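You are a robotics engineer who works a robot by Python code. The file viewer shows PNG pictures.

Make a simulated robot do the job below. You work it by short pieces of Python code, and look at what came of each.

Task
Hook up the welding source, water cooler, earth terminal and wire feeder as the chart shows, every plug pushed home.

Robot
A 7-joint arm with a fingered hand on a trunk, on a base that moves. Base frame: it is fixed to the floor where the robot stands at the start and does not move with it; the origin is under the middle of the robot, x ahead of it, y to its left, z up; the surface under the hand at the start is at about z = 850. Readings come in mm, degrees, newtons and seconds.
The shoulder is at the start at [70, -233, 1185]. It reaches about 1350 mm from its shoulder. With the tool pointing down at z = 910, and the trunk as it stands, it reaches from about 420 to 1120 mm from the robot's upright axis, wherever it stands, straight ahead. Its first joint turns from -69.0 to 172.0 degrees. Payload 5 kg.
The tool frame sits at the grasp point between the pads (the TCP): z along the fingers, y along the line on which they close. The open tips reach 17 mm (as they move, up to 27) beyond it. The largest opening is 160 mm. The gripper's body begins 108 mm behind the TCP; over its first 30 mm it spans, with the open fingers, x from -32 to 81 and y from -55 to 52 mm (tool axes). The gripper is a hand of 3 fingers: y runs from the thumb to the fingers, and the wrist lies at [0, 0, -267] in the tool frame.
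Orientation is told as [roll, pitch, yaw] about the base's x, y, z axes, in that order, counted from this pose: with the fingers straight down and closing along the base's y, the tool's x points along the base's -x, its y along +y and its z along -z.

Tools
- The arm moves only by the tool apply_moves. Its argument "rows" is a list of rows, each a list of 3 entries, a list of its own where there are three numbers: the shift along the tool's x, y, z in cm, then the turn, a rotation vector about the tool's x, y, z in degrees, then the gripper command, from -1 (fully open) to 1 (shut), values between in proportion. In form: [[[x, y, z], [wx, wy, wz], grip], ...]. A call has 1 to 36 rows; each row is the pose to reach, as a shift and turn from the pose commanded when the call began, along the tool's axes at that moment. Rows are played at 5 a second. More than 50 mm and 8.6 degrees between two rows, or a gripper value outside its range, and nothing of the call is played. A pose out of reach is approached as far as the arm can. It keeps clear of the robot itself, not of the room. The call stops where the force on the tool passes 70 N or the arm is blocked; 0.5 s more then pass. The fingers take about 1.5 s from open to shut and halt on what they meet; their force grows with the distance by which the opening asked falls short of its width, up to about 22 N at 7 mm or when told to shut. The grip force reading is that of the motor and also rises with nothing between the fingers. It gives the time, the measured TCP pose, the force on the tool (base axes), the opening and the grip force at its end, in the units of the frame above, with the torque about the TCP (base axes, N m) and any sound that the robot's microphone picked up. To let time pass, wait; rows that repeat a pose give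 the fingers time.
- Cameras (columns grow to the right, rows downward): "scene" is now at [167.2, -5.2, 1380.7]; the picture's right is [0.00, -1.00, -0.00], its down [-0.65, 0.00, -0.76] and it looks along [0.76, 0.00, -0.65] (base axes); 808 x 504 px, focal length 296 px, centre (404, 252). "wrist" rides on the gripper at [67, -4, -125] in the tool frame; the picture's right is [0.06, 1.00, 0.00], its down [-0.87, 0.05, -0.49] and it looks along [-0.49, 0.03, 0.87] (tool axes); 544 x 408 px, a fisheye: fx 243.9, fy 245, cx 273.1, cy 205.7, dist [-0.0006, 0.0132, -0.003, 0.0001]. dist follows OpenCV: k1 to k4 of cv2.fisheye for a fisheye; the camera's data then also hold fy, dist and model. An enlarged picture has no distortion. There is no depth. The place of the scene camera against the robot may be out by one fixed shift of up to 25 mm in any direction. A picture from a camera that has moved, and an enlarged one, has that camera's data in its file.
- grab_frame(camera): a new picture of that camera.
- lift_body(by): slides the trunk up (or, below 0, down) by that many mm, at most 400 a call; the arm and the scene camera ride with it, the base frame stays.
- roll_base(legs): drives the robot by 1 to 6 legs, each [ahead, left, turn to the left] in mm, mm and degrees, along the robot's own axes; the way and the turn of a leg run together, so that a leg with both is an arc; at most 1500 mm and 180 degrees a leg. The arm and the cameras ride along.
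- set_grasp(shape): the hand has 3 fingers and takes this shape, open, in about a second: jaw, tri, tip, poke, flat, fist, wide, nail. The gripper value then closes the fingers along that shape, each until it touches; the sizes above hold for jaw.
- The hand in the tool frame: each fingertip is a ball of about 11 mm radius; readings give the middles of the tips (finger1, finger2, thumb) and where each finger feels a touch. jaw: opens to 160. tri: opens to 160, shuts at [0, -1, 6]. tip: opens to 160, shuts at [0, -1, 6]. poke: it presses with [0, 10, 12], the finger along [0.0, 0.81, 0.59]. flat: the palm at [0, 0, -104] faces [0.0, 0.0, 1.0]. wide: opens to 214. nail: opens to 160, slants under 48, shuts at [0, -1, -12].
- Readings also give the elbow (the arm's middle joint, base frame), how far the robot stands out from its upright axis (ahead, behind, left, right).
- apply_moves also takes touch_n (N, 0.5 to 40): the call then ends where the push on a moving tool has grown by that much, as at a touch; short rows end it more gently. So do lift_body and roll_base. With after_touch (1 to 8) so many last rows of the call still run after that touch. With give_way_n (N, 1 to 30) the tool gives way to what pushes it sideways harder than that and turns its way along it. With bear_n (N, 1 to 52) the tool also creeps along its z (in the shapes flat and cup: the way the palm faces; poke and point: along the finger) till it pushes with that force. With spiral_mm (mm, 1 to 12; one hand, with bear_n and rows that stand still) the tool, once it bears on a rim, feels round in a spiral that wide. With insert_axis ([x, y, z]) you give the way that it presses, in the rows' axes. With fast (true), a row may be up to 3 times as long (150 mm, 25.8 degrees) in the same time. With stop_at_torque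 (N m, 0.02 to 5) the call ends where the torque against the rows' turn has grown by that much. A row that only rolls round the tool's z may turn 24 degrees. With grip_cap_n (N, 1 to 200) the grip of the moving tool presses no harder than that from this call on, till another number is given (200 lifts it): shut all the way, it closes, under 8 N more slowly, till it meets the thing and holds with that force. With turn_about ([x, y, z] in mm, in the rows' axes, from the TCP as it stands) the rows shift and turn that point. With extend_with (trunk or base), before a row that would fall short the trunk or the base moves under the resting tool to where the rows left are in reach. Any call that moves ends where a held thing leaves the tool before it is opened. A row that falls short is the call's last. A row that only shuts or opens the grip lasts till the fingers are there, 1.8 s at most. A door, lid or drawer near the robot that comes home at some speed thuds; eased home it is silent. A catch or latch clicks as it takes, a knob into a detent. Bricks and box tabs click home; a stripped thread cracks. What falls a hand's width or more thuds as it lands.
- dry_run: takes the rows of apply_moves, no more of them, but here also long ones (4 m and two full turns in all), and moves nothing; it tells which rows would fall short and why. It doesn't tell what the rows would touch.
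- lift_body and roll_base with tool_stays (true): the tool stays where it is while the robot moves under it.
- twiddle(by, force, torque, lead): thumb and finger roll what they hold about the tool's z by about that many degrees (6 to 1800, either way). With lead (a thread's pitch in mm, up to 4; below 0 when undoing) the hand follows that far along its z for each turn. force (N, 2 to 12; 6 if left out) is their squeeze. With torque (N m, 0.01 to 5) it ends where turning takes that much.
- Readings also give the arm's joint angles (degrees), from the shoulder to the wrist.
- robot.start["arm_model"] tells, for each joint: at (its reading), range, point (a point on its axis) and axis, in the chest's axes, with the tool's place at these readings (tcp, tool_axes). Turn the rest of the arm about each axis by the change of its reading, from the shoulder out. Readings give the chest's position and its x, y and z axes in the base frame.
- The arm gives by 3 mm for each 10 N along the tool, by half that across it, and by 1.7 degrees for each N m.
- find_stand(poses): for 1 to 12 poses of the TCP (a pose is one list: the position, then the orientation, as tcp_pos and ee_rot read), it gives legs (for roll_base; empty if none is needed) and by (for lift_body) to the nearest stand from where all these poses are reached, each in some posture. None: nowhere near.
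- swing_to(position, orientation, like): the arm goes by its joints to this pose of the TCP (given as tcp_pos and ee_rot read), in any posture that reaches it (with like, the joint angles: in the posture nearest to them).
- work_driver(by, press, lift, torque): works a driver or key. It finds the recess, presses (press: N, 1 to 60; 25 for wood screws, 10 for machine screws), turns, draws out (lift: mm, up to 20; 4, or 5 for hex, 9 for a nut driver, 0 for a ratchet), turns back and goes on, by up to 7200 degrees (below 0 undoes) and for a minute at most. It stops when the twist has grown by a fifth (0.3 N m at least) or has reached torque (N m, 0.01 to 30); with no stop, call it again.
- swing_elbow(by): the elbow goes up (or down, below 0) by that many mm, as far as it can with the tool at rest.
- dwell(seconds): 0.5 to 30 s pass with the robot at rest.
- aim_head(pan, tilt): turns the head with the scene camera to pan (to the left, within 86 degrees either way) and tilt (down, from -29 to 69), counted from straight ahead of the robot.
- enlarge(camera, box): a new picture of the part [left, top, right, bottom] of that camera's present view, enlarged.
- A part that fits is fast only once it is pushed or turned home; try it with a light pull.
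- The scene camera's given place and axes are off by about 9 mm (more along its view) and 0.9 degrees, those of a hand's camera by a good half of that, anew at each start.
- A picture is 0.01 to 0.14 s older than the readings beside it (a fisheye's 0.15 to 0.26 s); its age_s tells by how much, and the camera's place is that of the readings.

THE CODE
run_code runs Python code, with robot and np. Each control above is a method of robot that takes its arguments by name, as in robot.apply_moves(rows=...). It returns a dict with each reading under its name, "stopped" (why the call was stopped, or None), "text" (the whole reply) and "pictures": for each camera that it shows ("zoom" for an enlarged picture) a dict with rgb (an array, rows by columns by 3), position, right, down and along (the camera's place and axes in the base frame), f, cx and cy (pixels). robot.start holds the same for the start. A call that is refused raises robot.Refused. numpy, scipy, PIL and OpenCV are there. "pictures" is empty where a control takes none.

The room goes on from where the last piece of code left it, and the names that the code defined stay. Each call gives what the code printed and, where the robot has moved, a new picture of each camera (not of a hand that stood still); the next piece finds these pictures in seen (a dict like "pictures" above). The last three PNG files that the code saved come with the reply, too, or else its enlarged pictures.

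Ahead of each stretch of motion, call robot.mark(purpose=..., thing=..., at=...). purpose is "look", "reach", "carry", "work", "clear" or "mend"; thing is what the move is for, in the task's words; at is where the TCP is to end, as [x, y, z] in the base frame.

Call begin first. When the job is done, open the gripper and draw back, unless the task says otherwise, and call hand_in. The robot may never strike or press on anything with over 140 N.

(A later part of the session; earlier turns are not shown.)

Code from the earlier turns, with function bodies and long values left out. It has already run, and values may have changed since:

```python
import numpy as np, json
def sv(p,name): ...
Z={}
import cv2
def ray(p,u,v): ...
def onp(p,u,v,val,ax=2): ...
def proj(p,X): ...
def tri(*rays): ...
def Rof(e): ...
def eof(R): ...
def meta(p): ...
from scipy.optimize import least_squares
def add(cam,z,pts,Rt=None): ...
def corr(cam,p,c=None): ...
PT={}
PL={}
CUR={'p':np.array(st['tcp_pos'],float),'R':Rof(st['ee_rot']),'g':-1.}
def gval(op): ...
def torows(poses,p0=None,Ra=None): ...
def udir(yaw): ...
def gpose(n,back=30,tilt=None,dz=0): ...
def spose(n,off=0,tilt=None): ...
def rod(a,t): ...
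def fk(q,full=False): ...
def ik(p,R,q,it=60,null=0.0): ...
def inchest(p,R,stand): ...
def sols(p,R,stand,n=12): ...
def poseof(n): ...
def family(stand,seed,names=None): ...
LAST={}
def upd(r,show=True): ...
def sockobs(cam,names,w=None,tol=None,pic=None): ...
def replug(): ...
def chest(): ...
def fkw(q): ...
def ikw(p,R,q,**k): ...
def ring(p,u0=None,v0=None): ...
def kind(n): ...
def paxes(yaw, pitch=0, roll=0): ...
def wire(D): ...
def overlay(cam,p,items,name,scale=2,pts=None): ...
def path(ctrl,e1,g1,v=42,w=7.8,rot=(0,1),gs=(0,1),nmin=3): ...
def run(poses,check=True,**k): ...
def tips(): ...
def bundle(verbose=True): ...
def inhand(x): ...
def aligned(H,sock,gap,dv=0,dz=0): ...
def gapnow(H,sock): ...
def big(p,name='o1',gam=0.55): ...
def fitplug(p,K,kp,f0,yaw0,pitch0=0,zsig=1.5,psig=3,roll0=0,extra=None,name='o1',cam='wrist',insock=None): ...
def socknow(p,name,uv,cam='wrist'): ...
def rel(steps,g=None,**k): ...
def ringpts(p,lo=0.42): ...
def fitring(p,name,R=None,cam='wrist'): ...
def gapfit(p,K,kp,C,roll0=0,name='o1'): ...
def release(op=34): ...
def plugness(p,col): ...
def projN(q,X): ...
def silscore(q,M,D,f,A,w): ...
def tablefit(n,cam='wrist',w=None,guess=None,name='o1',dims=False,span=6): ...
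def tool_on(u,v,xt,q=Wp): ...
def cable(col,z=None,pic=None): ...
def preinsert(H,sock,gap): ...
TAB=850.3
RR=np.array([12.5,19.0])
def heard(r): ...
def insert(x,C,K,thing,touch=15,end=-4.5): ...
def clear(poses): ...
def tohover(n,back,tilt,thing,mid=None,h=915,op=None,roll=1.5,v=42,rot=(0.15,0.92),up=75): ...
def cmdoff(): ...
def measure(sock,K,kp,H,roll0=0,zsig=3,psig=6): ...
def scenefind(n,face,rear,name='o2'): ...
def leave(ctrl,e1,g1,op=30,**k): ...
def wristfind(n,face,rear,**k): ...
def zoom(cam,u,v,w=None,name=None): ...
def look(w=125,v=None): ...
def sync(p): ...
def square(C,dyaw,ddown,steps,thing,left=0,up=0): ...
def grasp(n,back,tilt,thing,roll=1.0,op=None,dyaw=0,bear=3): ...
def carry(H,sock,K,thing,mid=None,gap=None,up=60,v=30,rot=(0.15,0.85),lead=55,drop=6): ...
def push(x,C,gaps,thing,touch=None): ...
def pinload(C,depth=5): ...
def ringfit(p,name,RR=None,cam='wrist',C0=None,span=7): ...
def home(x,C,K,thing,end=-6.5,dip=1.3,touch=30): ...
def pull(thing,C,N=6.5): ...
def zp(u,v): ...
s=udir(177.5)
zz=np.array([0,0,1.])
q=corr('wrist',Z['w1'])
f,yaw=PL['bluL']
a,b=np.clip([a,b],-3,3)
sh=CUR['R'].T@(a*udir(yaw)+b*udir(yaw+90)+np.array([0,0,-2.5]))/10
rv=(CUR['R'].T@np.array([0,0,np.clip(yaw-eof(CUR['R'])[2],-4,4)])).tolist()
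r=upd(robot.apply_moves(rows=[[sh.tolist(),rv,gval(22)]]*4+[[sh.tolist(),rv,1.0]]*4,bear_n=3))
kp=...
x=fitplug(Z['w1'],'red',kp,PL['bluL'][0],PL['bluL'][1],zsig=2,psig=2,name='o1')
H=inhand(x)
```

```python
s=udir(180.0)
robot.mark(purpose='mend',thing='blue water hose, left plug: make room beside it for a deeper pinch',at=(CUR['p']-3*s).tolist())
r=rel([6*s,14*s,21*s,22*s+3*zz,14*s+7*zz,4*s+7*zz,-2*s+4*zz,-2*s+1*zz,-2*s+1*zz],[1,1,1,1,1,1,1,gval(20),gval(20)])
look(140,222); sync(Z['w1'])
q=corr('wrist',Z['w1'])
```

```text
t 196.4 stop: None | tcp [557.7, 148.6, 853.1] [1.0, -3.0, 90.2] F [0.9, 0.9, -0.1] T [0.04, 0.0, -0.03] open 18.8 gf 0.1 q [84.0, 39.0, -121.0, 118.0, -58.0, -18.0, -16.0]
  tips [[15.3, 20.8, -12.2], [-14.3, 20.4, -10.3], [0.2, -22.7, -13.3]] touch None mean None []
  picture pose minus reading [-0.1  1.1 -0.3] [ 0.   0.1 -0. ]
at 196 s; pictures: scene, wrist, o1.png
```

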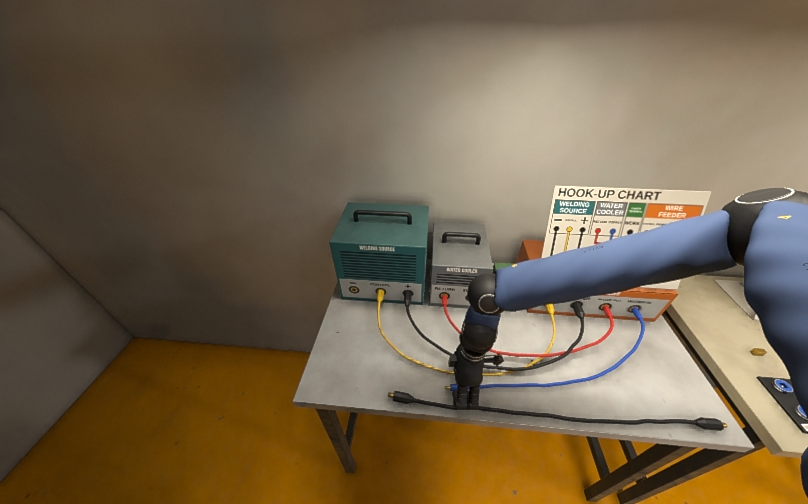

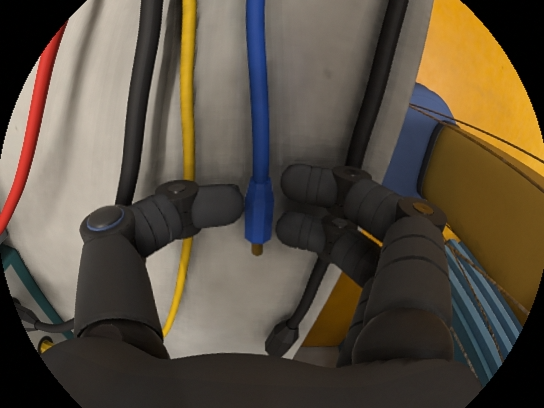

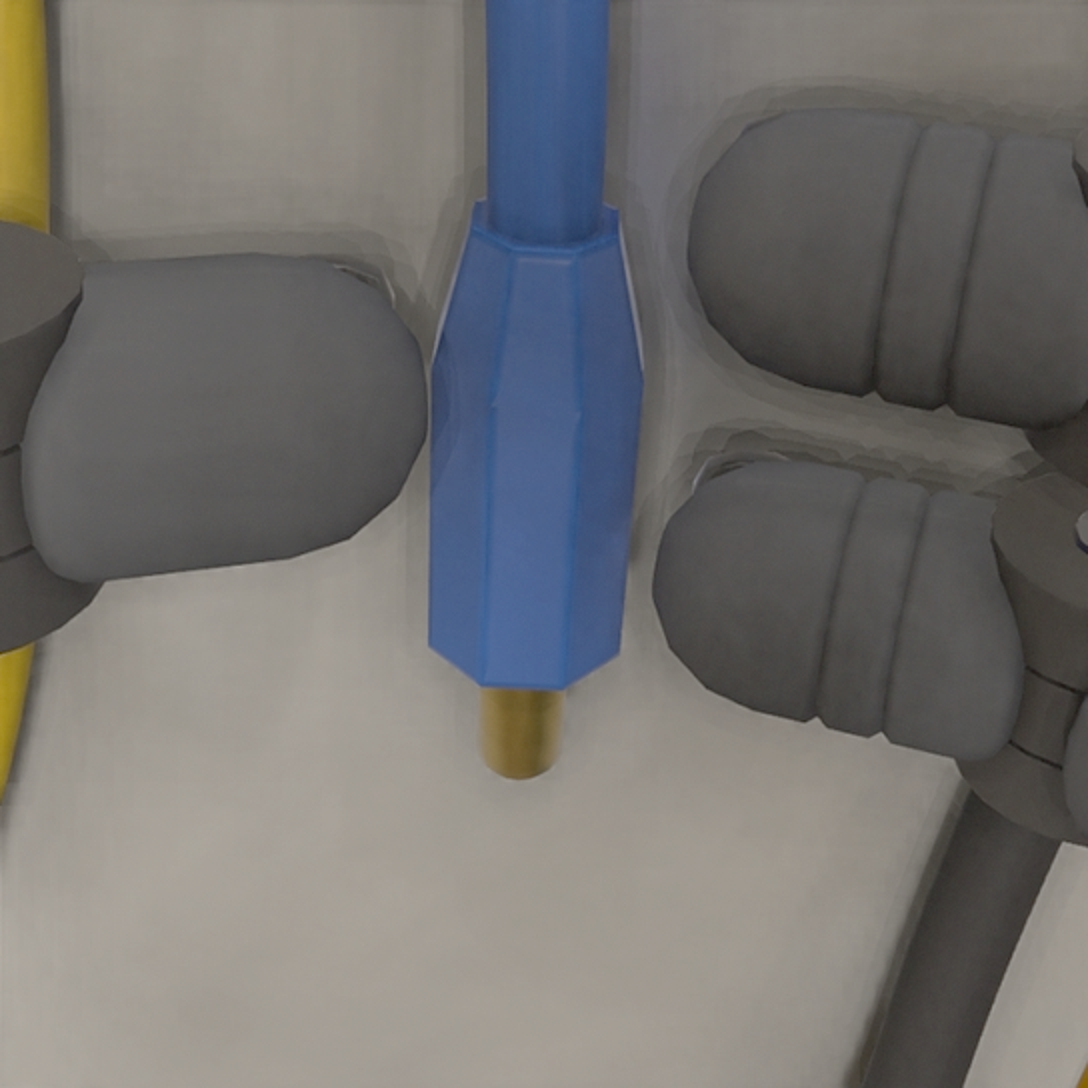

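```python
sh=CUR['R'].T@(-0.5*udir(90)+np.array([0,0,-3.0]))/10; o=[0,0,0]
robot.mark(purpose='reach',thing='blue water hose, left plug',at=(CUR['p']+CUR['R']@sh*10).tolist())
r=upd(robot.apply_moves(rows=[[sh.tolist(),o,gval(20)]]*4+[[sh.tolist(),o,1.0]]*4,bear_n=4)); CUR['g']=1.0
print(r['fingertips'],r.get('touch'))
look(140,222); sync(Z['w1'])
```

```text
t 198.7 stop: None | tcp [556.7, 150.0, 850.4] [1.3, -2.8, 90.2] F [-1.6, -0.9, 4.7] T [-0.07, 0.2, -0.01] open 10.4 gf 21.6 q [84.0, 39.0, -121.0, 117.0, -58.0, -18.0, -16.0]
[[14.6, 13.0, -11.0], [-15.4, 15.9, -12.0], [0.0, -16.9, -14.4]] [[12.0, 4.8, -9.3], [-15.3, 7.8, -9.3], [-0.2, -8.0, -12.9]]
  picture pose minus reading [ 0.6 -0.5  0.1] [-0.1 -0.   0.1]
at 199 s; pictures: scene, wrist, o1.png
```

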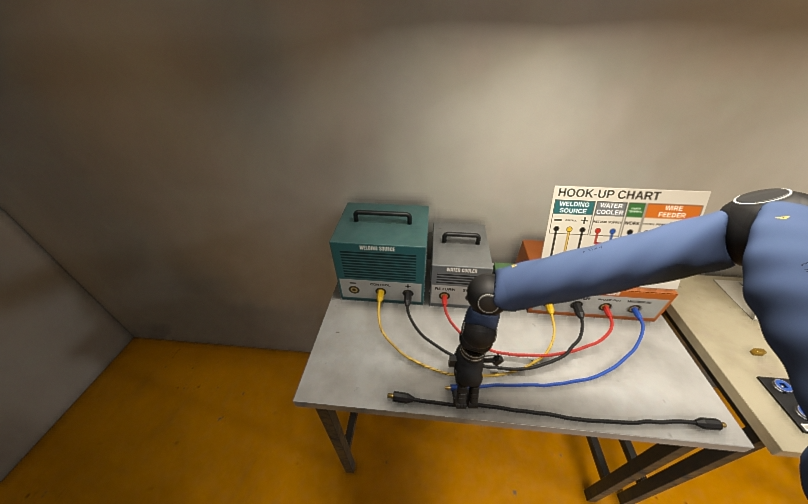

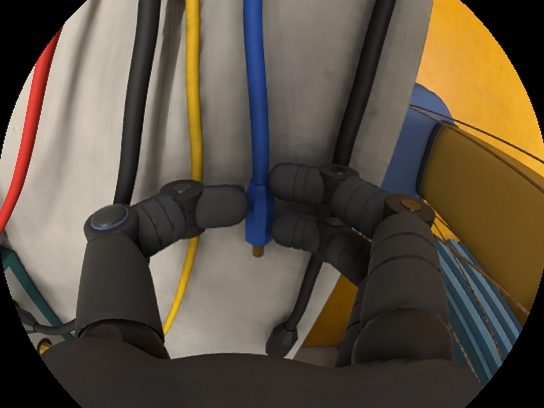

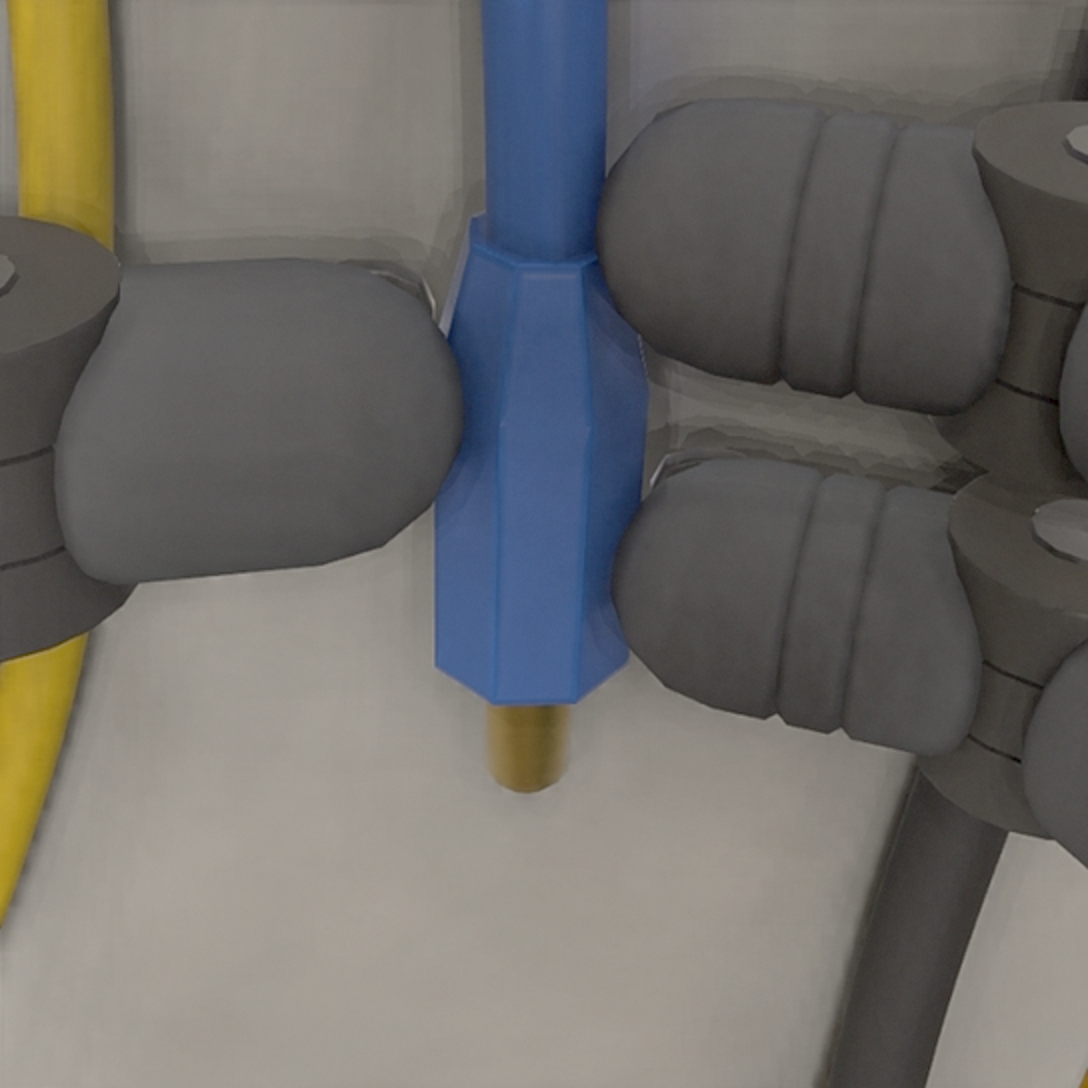

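```python
kp={(0,3):(436,665),(0,2):(497,703),(0,1):(578,702),(0,0):(629,663),(1,2):(501,424),(1,1):(590,426),(2,2):(518,263),(2,1):(583,264),'tip':(527,793)}
x=fitplug(Z['w1'],'red',kp,PL['bluL'][0],90,zsig=2,psig=2,name=None); H=inhand(x); print(H, CUR['p'])
S=corr('scene',robot.grab_frame(camera='scene')['pictures']['scene'])
print(PT['cS'], preinsert(H,'cS',25))
```

```text
fit face [557.1 175.7 857.9] yaw,pitch,roll [90.5 -0.6 -4. ] cost 1.0
(array([-26.5,   0.3,  -6. ]), array([-1. ,  0. ,  0.1])) [557.3 149.5 850.5]
[839.4  77.9 910.5] (array([788.4,  82.9, 903.2]), array([ 1.2, -2.8, -5.9]))
at 199 s; pictures: none, as the robot has not moved
```

```python
p=zoom('scene',470,350,200); q=corr('scene',p)
im=np.ascontiguousarray(np.asarray(p['rgb'])).copy(); im=cv2.resize(im,None,fx=2,fy=2,interpolation=cv2.INTER_CUBIC)
def T(v): return tuple(int(round(2*c+0.5)) for c in proj(q,CUR['p']+CUR['R']@np.array(v,float)))
for z in (-12,-60,-108,-138,-167):
    for y,col in ((0,(0,255,0)),(40,(255,0,0)),(-40,(0,128,255))):
        cv2.circle(im,T([-32,y,z]),2,col,-1)
from PIL import Image
Image.fromarray(im[:,400:1250]).save('o1.png')
```

```text
at 199 s; pictures: o1.png
```

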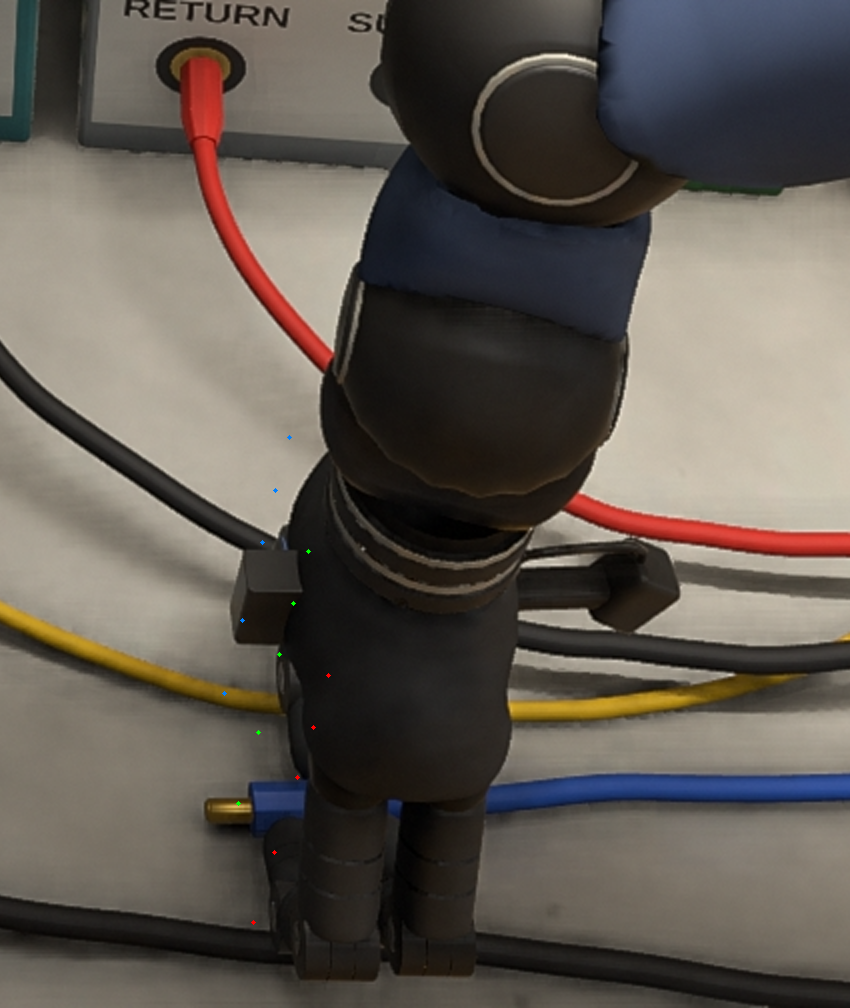

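```python
p=zoom('scene',455,359,60); qb=corr('scene',p); print(np.asarray(p['rgb']).shape, qb['position'], CUR['R'].T@(qb['position']-CUR['p']))
im=np.ascontiguousarray(np.asarray(p['rgb'])).copy(); im=(255*(im/255.)**0.6).astype(np.uint8); im=cv2.resize(im,None,fx=2,fy=2,interpolation=cv2.INTER_CUBIC)
Image.fromarray(im).save('o1.png')
import os; print(sorted(os.listdir('.')), list(Z.keys()))
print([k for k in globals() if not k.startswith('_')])
```

```text
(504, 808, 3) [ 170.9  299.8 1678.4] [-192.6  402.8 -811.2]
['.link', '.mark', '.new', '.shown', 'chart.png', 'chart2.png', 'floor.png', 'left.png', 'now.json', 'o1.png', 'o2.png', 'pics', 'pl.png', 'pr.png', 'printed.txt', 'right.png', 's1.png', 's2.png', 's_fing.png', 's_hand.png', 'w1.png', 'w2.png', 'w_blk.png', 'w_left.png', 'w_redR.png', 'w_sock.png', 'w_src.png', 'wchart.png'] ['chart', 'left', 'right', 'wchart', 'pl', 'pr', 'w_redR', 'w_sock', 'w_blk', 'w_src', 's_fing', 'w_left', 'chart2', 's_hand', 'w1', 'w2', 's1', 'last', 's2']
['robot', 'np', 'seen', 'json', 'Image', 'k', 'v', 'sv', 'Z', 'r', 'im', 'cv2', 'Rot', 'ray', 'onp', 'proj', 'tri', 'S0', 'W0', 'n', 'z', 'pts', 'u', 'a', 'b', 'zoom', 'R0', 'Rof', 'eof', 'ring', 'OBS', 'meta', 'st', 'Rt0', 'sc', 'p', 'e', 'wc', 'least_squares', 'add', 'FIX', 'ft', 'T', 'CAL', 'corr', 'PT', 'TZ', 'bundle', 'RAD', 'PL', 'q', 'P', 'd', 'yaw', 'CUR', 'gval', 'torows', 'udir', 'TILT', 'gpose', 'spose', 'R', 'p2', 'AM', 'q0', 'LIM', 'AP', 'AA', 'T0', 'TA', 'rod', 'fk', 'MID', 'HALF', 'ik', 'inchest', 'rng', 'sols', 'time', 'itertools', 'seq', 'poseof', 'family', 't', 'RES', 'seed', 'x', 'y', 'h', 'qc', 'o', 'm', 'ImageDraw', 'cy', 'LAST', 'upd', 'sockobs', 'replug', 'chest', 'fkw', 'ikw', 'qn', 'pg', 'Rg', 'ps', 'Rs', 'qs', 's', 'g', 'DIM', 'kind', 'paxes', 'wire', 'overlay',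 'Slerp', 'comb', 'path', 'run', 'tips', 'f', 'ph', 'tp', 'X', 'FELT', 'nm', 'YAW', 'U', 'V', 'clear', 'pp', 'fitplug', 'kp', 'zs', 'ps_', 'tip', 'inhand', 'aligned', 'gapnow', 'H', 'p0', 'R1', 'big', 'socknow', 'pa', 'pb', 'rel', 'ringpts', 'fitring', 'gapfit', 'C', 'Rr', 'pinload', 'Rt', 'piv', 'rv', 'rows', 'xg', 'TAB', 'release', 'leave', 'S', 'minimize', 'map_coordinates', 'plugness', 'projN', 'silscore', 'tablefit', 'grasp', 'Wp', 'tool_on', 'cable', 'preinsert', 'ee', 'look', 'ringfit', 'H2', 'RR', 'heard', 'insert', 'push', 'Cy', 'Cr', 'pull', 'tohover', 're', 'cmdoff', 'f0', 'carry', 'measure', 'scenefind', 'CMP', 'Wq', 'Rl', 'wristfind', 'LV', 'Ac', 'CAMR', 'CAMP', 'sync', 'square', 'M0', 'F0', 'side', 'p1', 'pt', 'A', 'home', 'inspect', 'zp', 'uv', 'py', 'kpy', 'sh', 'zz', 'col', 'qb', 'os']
at 199 s; pictures: o1.png
```

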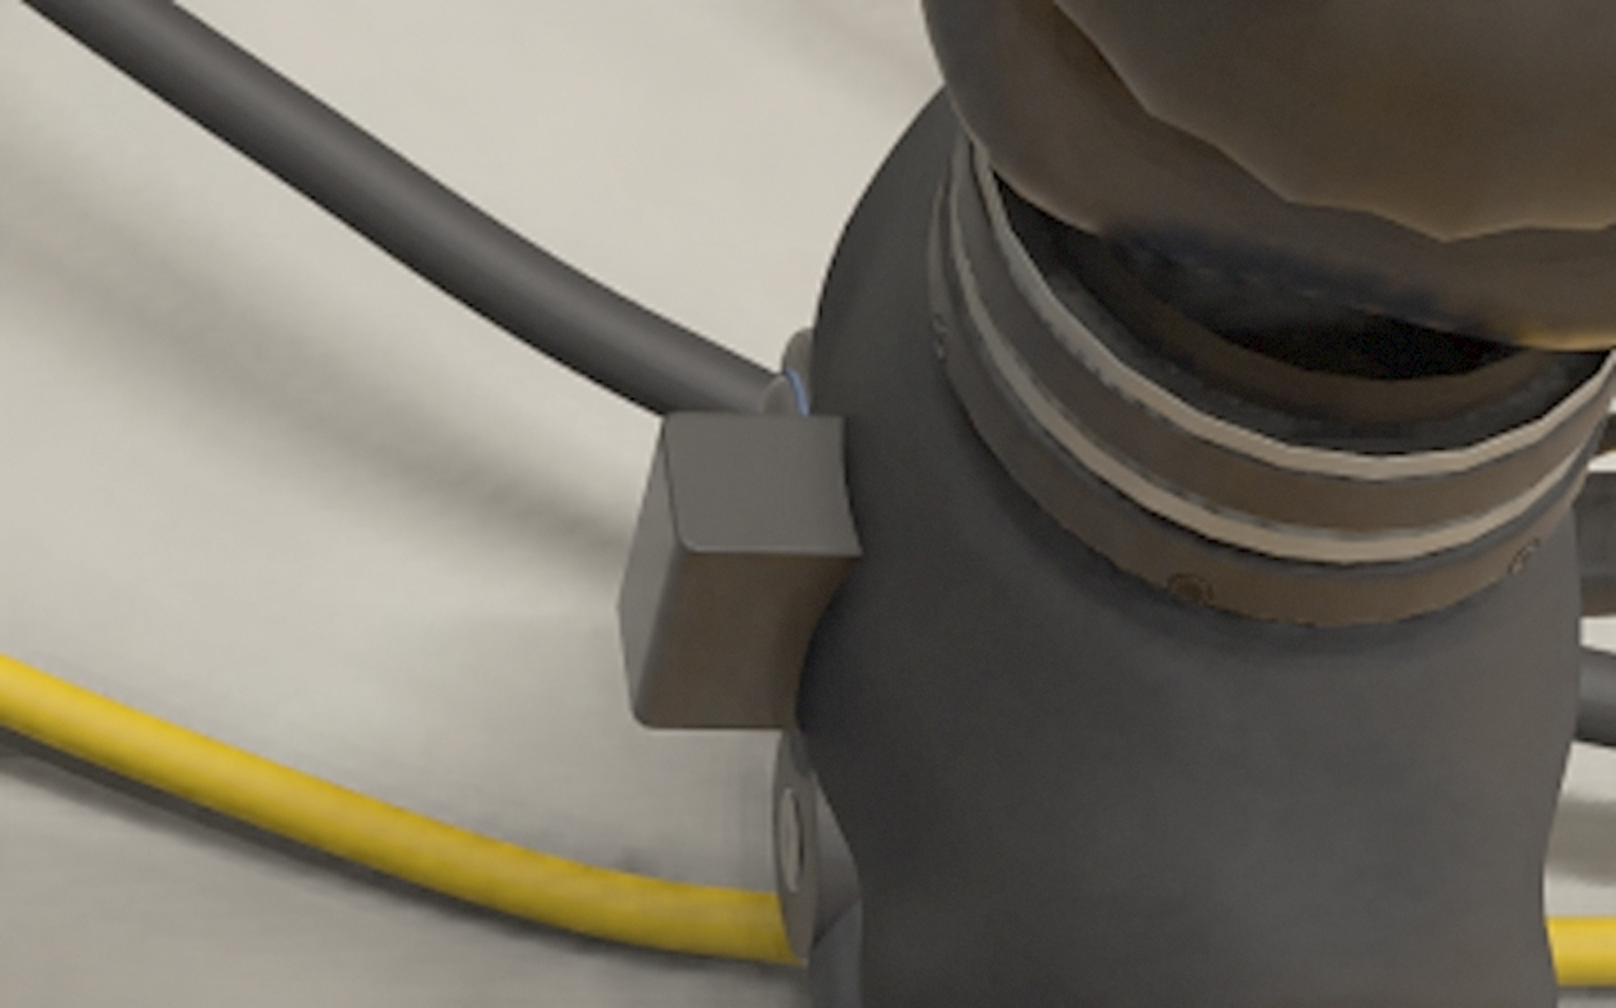

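```python
obs=np.array([(665,412),(680,552),(638,729),(617,605)])/2
def resb(v):
    x0,w,z0,z1,y0=v
    P=[[x0,y0-w,z0],[x0,y0+w,z0],[x0,y0+w,z1],[x0,y0-w,z1]]
    return np.r_[(np.array([proj(qb,CUR['p']+CUR['R']@np.array(a)) for a in P])-obs).ravel(),y0*2]
s_=least_squares(resb,[-48,7,-160,-135,0]); print(s_.x,s_.cost)
im=Image.open('s_hand.png'); print(im.size); im.save('o2.png')
```

```text
[ -48.9    6.7 -155.8 -124.5   -0. ] 8.914007347915037
(808, 504)
at 199 s; pictures: o2.png
```

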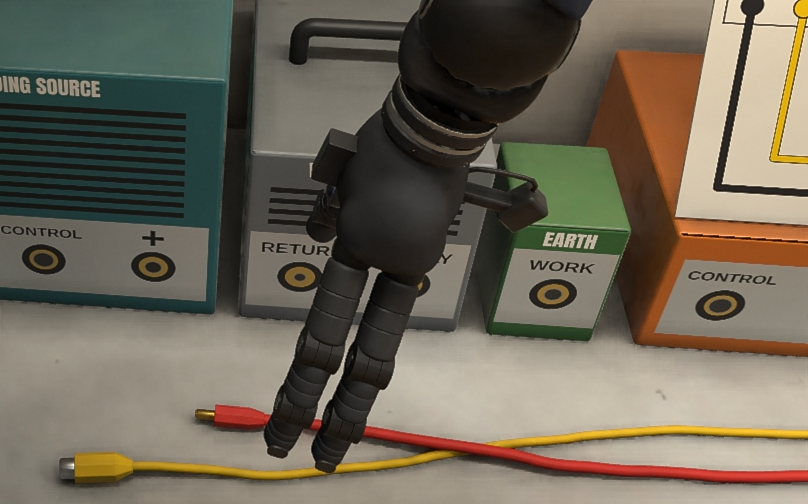

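```python
r=carry(H,'cS','red','blue water hose, left plug to cooler SUPPLY',mid=[[590,140,1000],[680,100,990]],up=70,drop=30,lead=50,rot=(0.15,0.85),gap=24,v=30)
```

```text
18 clear 21.1 ee [ 1.2 -2.8 -5.9] path [[557, 150, 857], [567, 146, 906], [591, 138, 942], [617, 128, 958], [645, 118, 963], [673, 109, 960], [703, 100, 950], [741, 90, 929], [783, 84, 904]]
t 202.9 stop: None | tcp [790.0, 82.7, 902.1] [1.3, -3.2, -5.7] F [-0.9, -0.1, 0.0] T [-0.03, -0.01, 0.03] open 7.8 gf 22.2 q [86.0, 38.0, -111.0, 94.0, -64.0, -7.0, 61.0]
  tips [[14.6, 13.0, -11.0], [-15.4, 15.9, -12.0], [-0.5, -16.2, -14.0]] touch [[13.0, 5.5, -9.4], [-15.1, 9.0, -8.4], [-0.4, -7.2, -9.6]] []
  picture pose minus reading [-1.2 -0.8  0.9] [0.  0.2 0.1]
at 203 s; pictures: scene, wrist, o1.png
```

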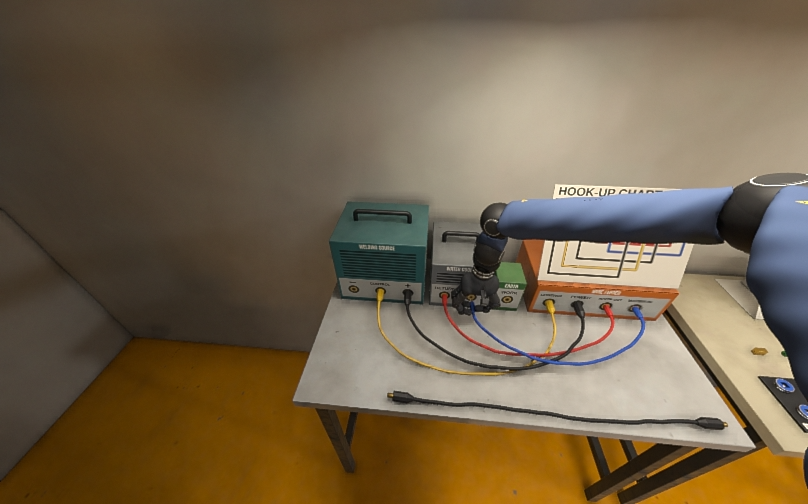

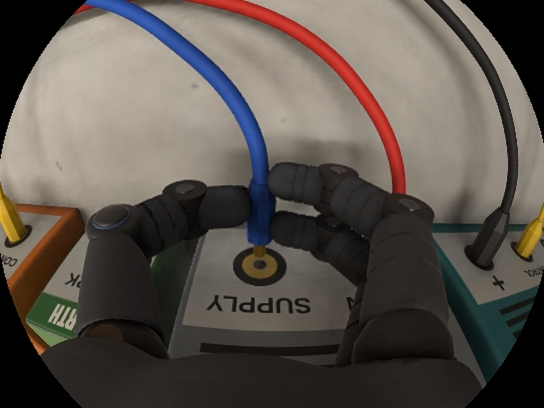

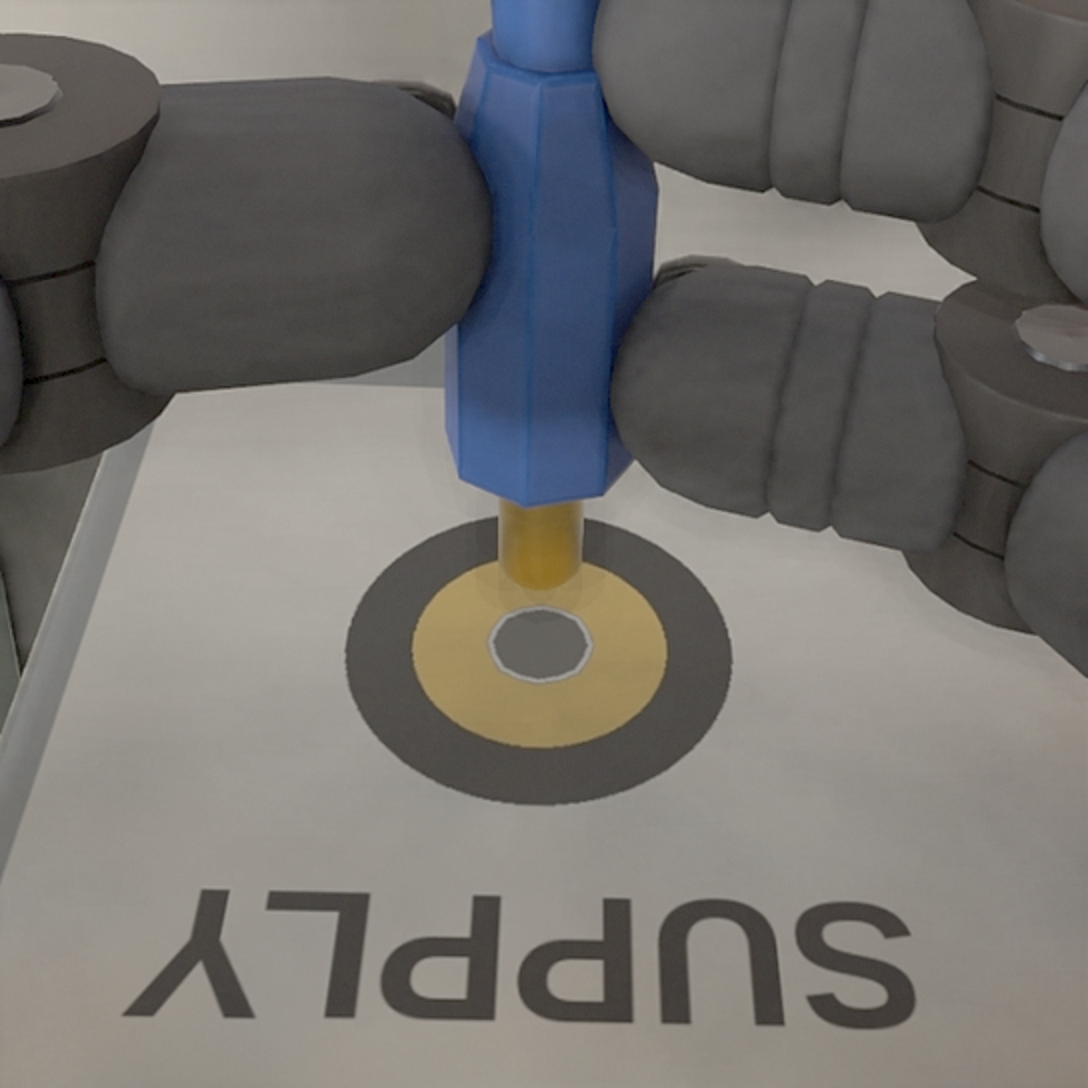

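```python
kp={(0,4):(446,432),(0,3):(461,480),(0,2):(527,506),(0,1):(603,495),(1,2):(535,228),(1,1):(617,227),(1,0):(659,188),(2,2):(542,80),(2,3):(486,66),'tip':(540,590)}
x,C=measure('cS','red',kp,H,roll0=-15)
M0=np.array(LAST['wrist_torque']);F0=np.array(LAST['ft_force'])
```

```text
cS ring [840.9  78.3 910.3] n 107 110 vs map (ahead,left,up) [ 1.5  0.5 -0.2]
fit face [816.3  80.1 908.8] yaw,pitch,roll [ -5.1   1.6 -14.7] cost 2.6
in hand [-27.8   1.   -4.4] [-57.3   0.5   1.4] was [-26.5   0.3  -6. ] [-57.2   0.1   3.4]
tip to socket: ahead 8.7 left 0.4 up 1.0
at 203 s; pictures: o1.png
```

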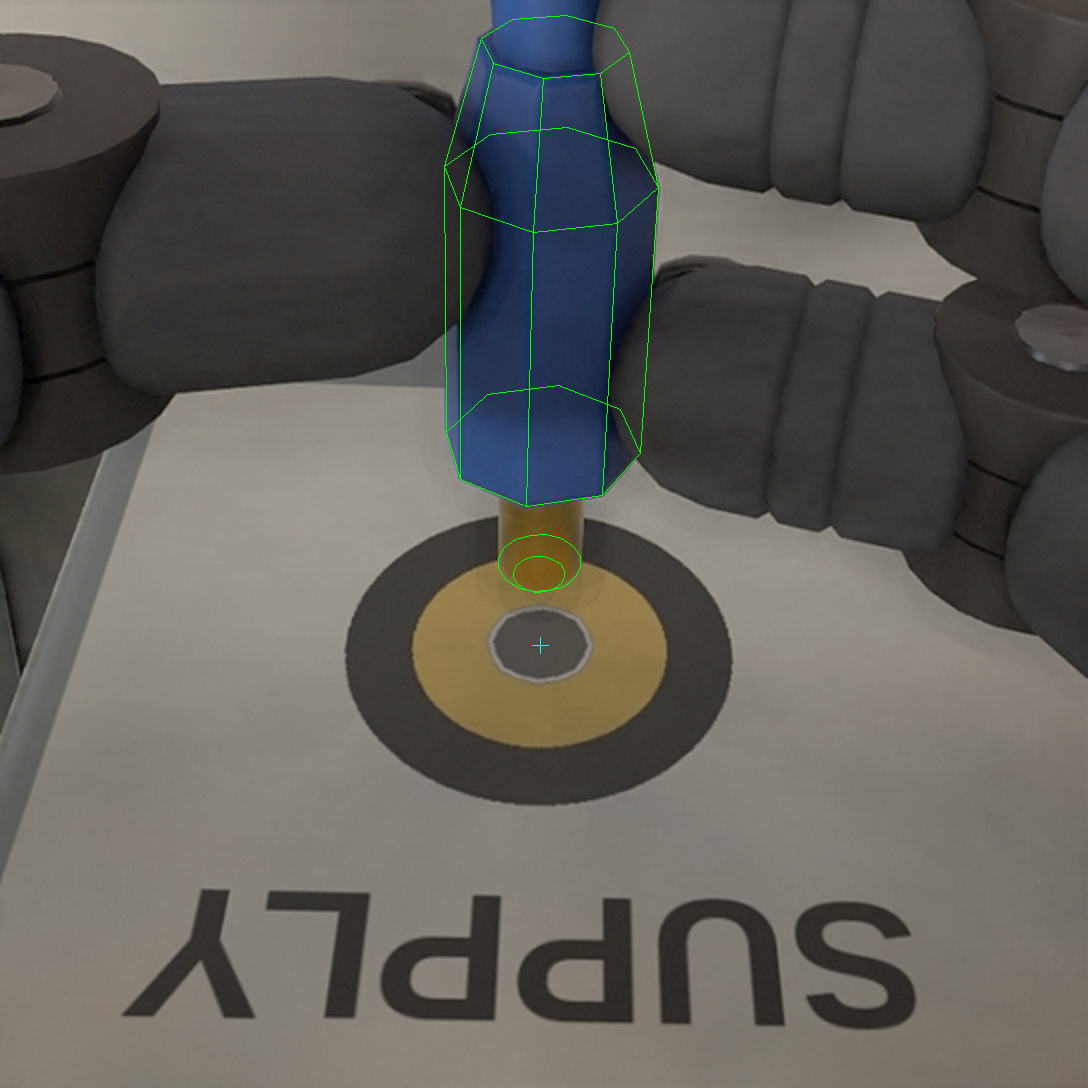

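```python
x2=x.copy(); x2[4]=0.6; x2[2]+=0.15
r=home(x2,C,'red','blue water hose, left plug into cooler SUPPLY',end=-6.5,dip=0.0,touch=28)
```

```text
t 206.2 stop: None | tcp [815.0, 80.2, 905.4] [1.3, -2.8, -6.5] F [-16.2, -0.2, -0.7] T [0.01, -0.29, -0.08] open 7.2 gf 22.4 q [86.0, 37.0, -110.0, 90.0, -65.0, -5.0, 59.0]
   ['heard: snap'] mean [-16.18, 0.21, -0.83] tips [[14.9, 12.1, -11.0], [-15.5, 15.1, -11.8], [0.3, -17.1, -14.4]]
  axial -15.2 left -1.2 up -0.8 | moment roll 0.06 pitch(down+) -0.23 yaw -0.08
  picture pose minus reading [-1.5  1.3 -0.4] [0.1 0.1 0.2]
at 206 s; pictures: scene, wrist, o1.png
```

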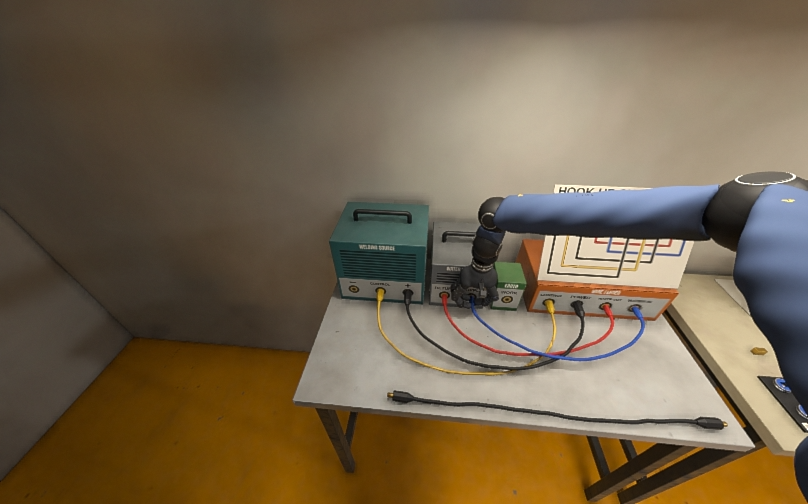

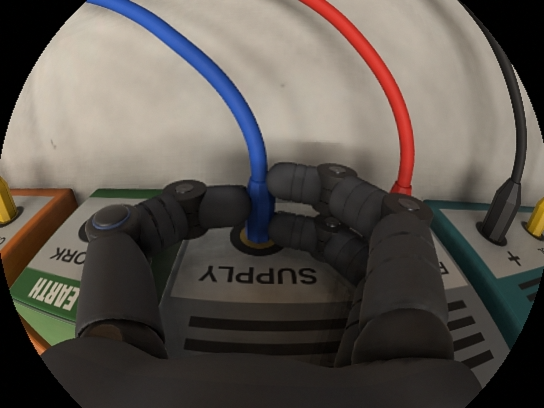

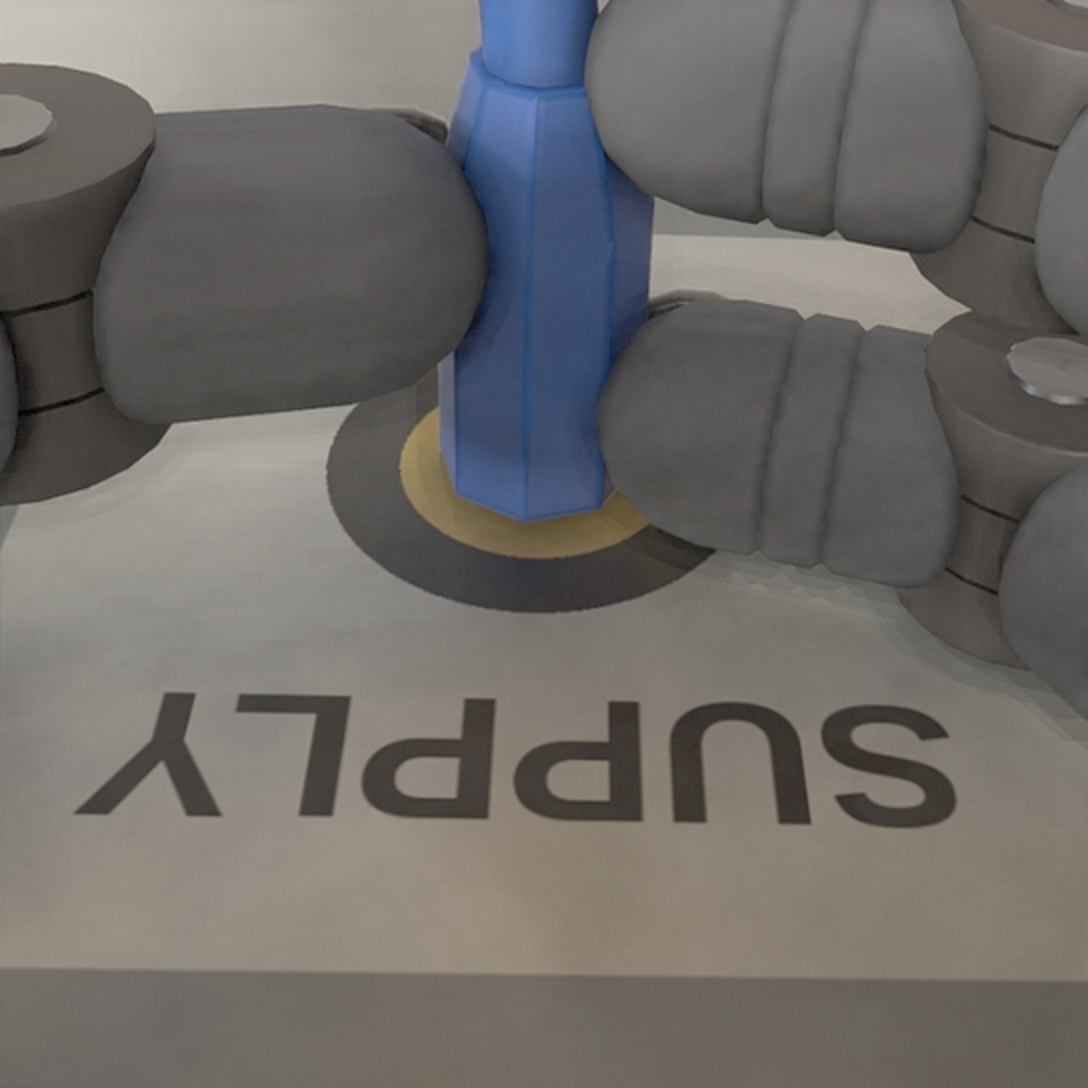

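```python
C=ringfit(Z['w1'],'cS',RR,C0=C)
kp={(0,4):(441,446),(0,3):(457,494),(0,2):(526,521),(0,1):(602,508),(1,2):(529,245),(1,1):(612,243),(1,0):(653,202),(2,2):(538,92),(2,3):(482,80)}
g=gapfit(Z['w1'],'red',kp,C,-15)
```

```text
cS ring [839.3  79.1 910.9] n 62 57 vs map (ahead,left,up) [-0.1  1.2  0.4]
gap 0.9 yaw -5.4 pitch -1.0 roll -15.4 cost 3.3
at 206 s; pictures: o1.png
```

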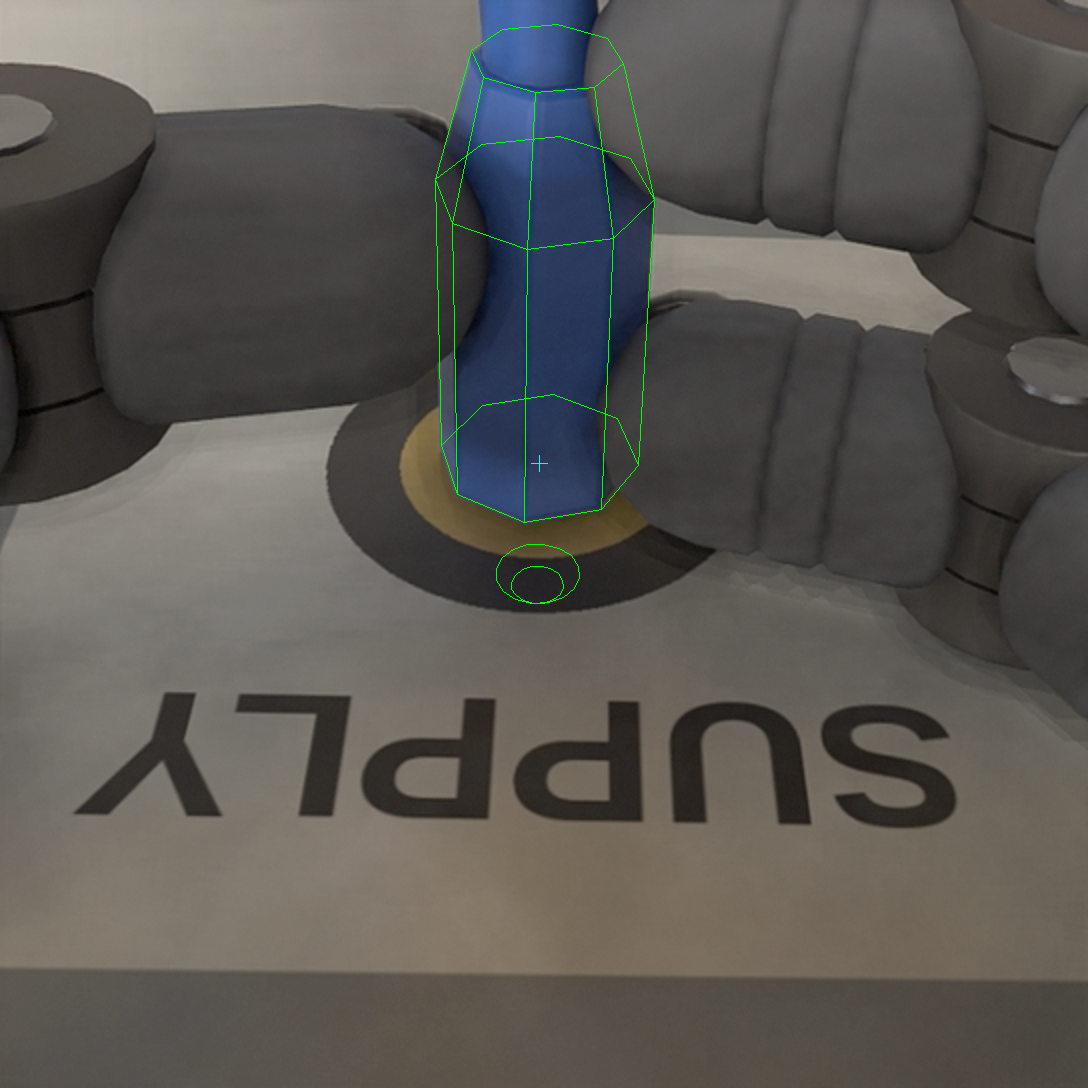

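```python
r=square(C,-0.3,-1.2,[-1,0,1.5,2.5,2.5,2.5],'blue water hose, left plug: press flush in cooler SUPPLY')
look(140,242); sync(Z['w1'])
```

```text
t 207.5 stop: None | tcp [816.2, 80.1, 903.6] [1.5, -3.7, -6.6] F [-19.9, 1.1, 0.0] T [-0.04, -0.19, 0.09] open 7.1 gf 21.8 q [86.0, 37.0, -110.0, 90.0, -64.0, -6.0, 59.0]
   [] [[14.9, 12.1, -11.0], [-15.5, 15.1, -11.8], [0.3, -17.1, -14.4]] [[13.1, 4.8, -8.3], [-18.6, 7.0, -5.3], [-1.1, -8.7, -7.6]]
  axial -17.8 left -0.6 up -1.1 | moment roll 0.01 pitch(down+) -0.08 yaw 0.05
  picture pose minus reading [-1.  -0.3  0.7] [-0.1  0.1  0.1]
at 208 s; pictures: scene, wrist, o1.png
```

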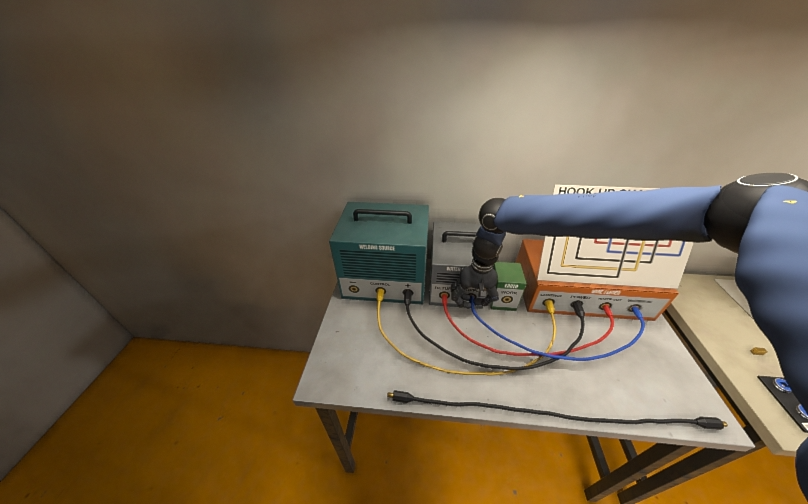

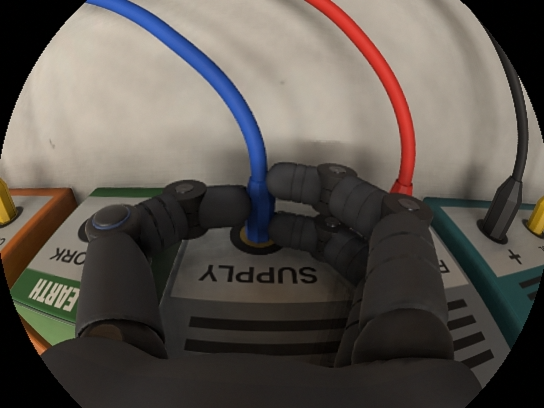

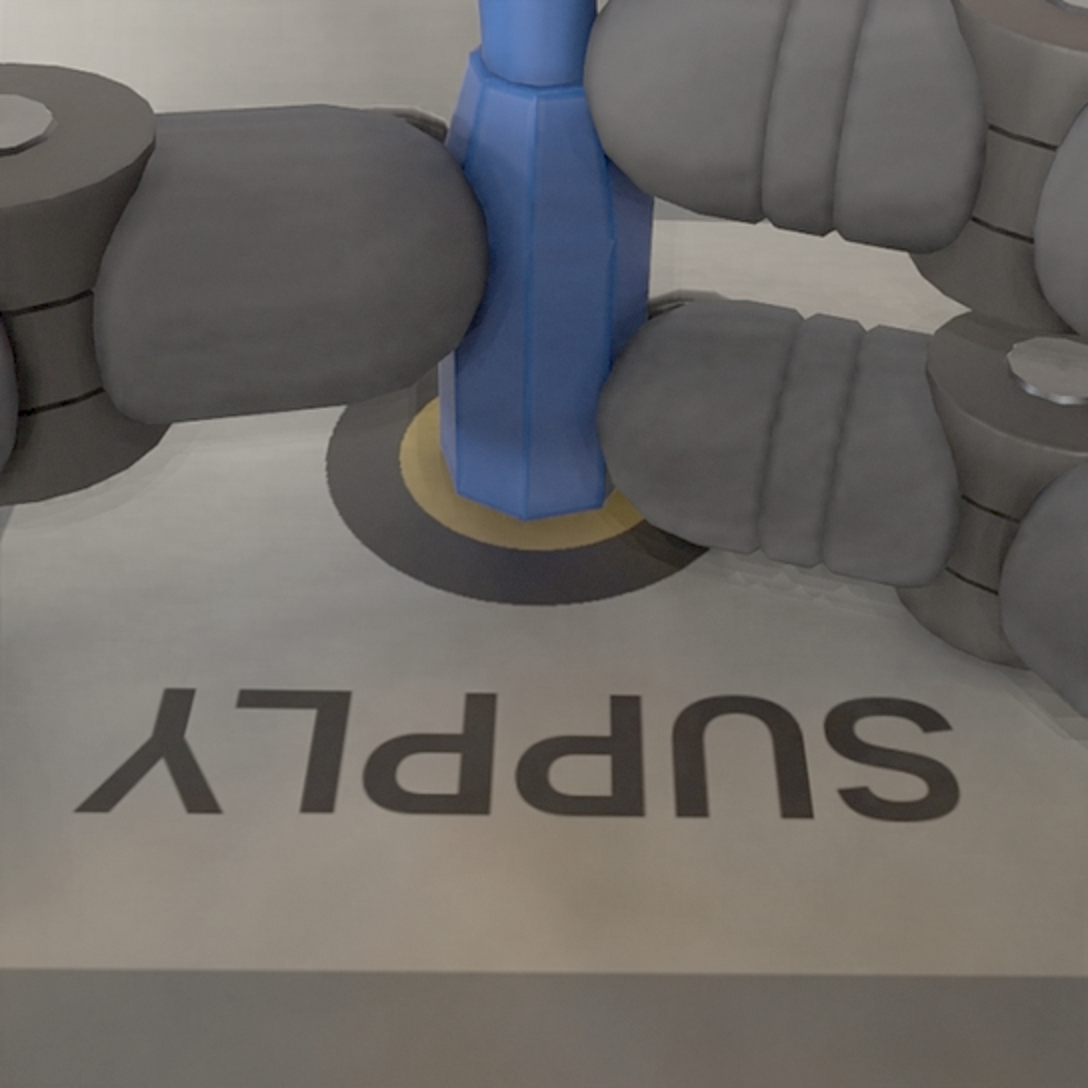

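```python
C=ringfit(Z['w1'],'cS',RR,C0=C)
kp={(0,4):(441,444),(0,3):(458,492),(0,2):(526,520),(0,1):(602,507),(1,2):(529,244),(1,1):(612,242),(1,0):(653,201),(2,2):(538,91),(2,3):(482,79)}
g=gapfit(Z['w1'],'red',kp,C,-15,name=None)
if g[0]<0.5:
    r=pull('blue water hose, left plug in cooler SUPPLY',C,N=6)
    look(140,242); sync(Z['w1'])
    p=zoom('scene',456,305,60); big(p,'o2')
```

```text
cS ring [839.8  77.4 910.6] n 61 54 vs map (ahead,left,up) [ 0.5 -0.4  0.1]
gap -0.0 yaw -5.5 pitch -0.4 roll -15.2 cost 3.4
t 208.7 stop: None | tcp [814.8, 80.0, 905.2] [1.7, -3.6, -6.9] F [6.0, -0.7, -1.9] T [0.03, 0.07, 0.04] open 6.5 gf 21.8 q [86.0, 38.0, -110.0, 91.0, -64.0, -6.0, 60.0]
  tips [[14.9, 12.1, -11.0], [-15.5, 15.1, -11.8], [0.3, -17.1, -14.4]] touch [[13.3, 4.6, -7.0], [-18.8, 7.7, -4.9], [-1.0, -7.6, -6.9]] mean [6.82, -1.4, -3.07] []
  axial 7.8 left -0.5 up -3.1 | moment roll 0.05 pitch(down+) -0.05 yaw 0.03
  picture pose minus reading [-0.1  0.8 -1. ] [-0.2 -0.   0.2]
at 209 s; pictures: scene, wrist, o1.png, o2.png
```

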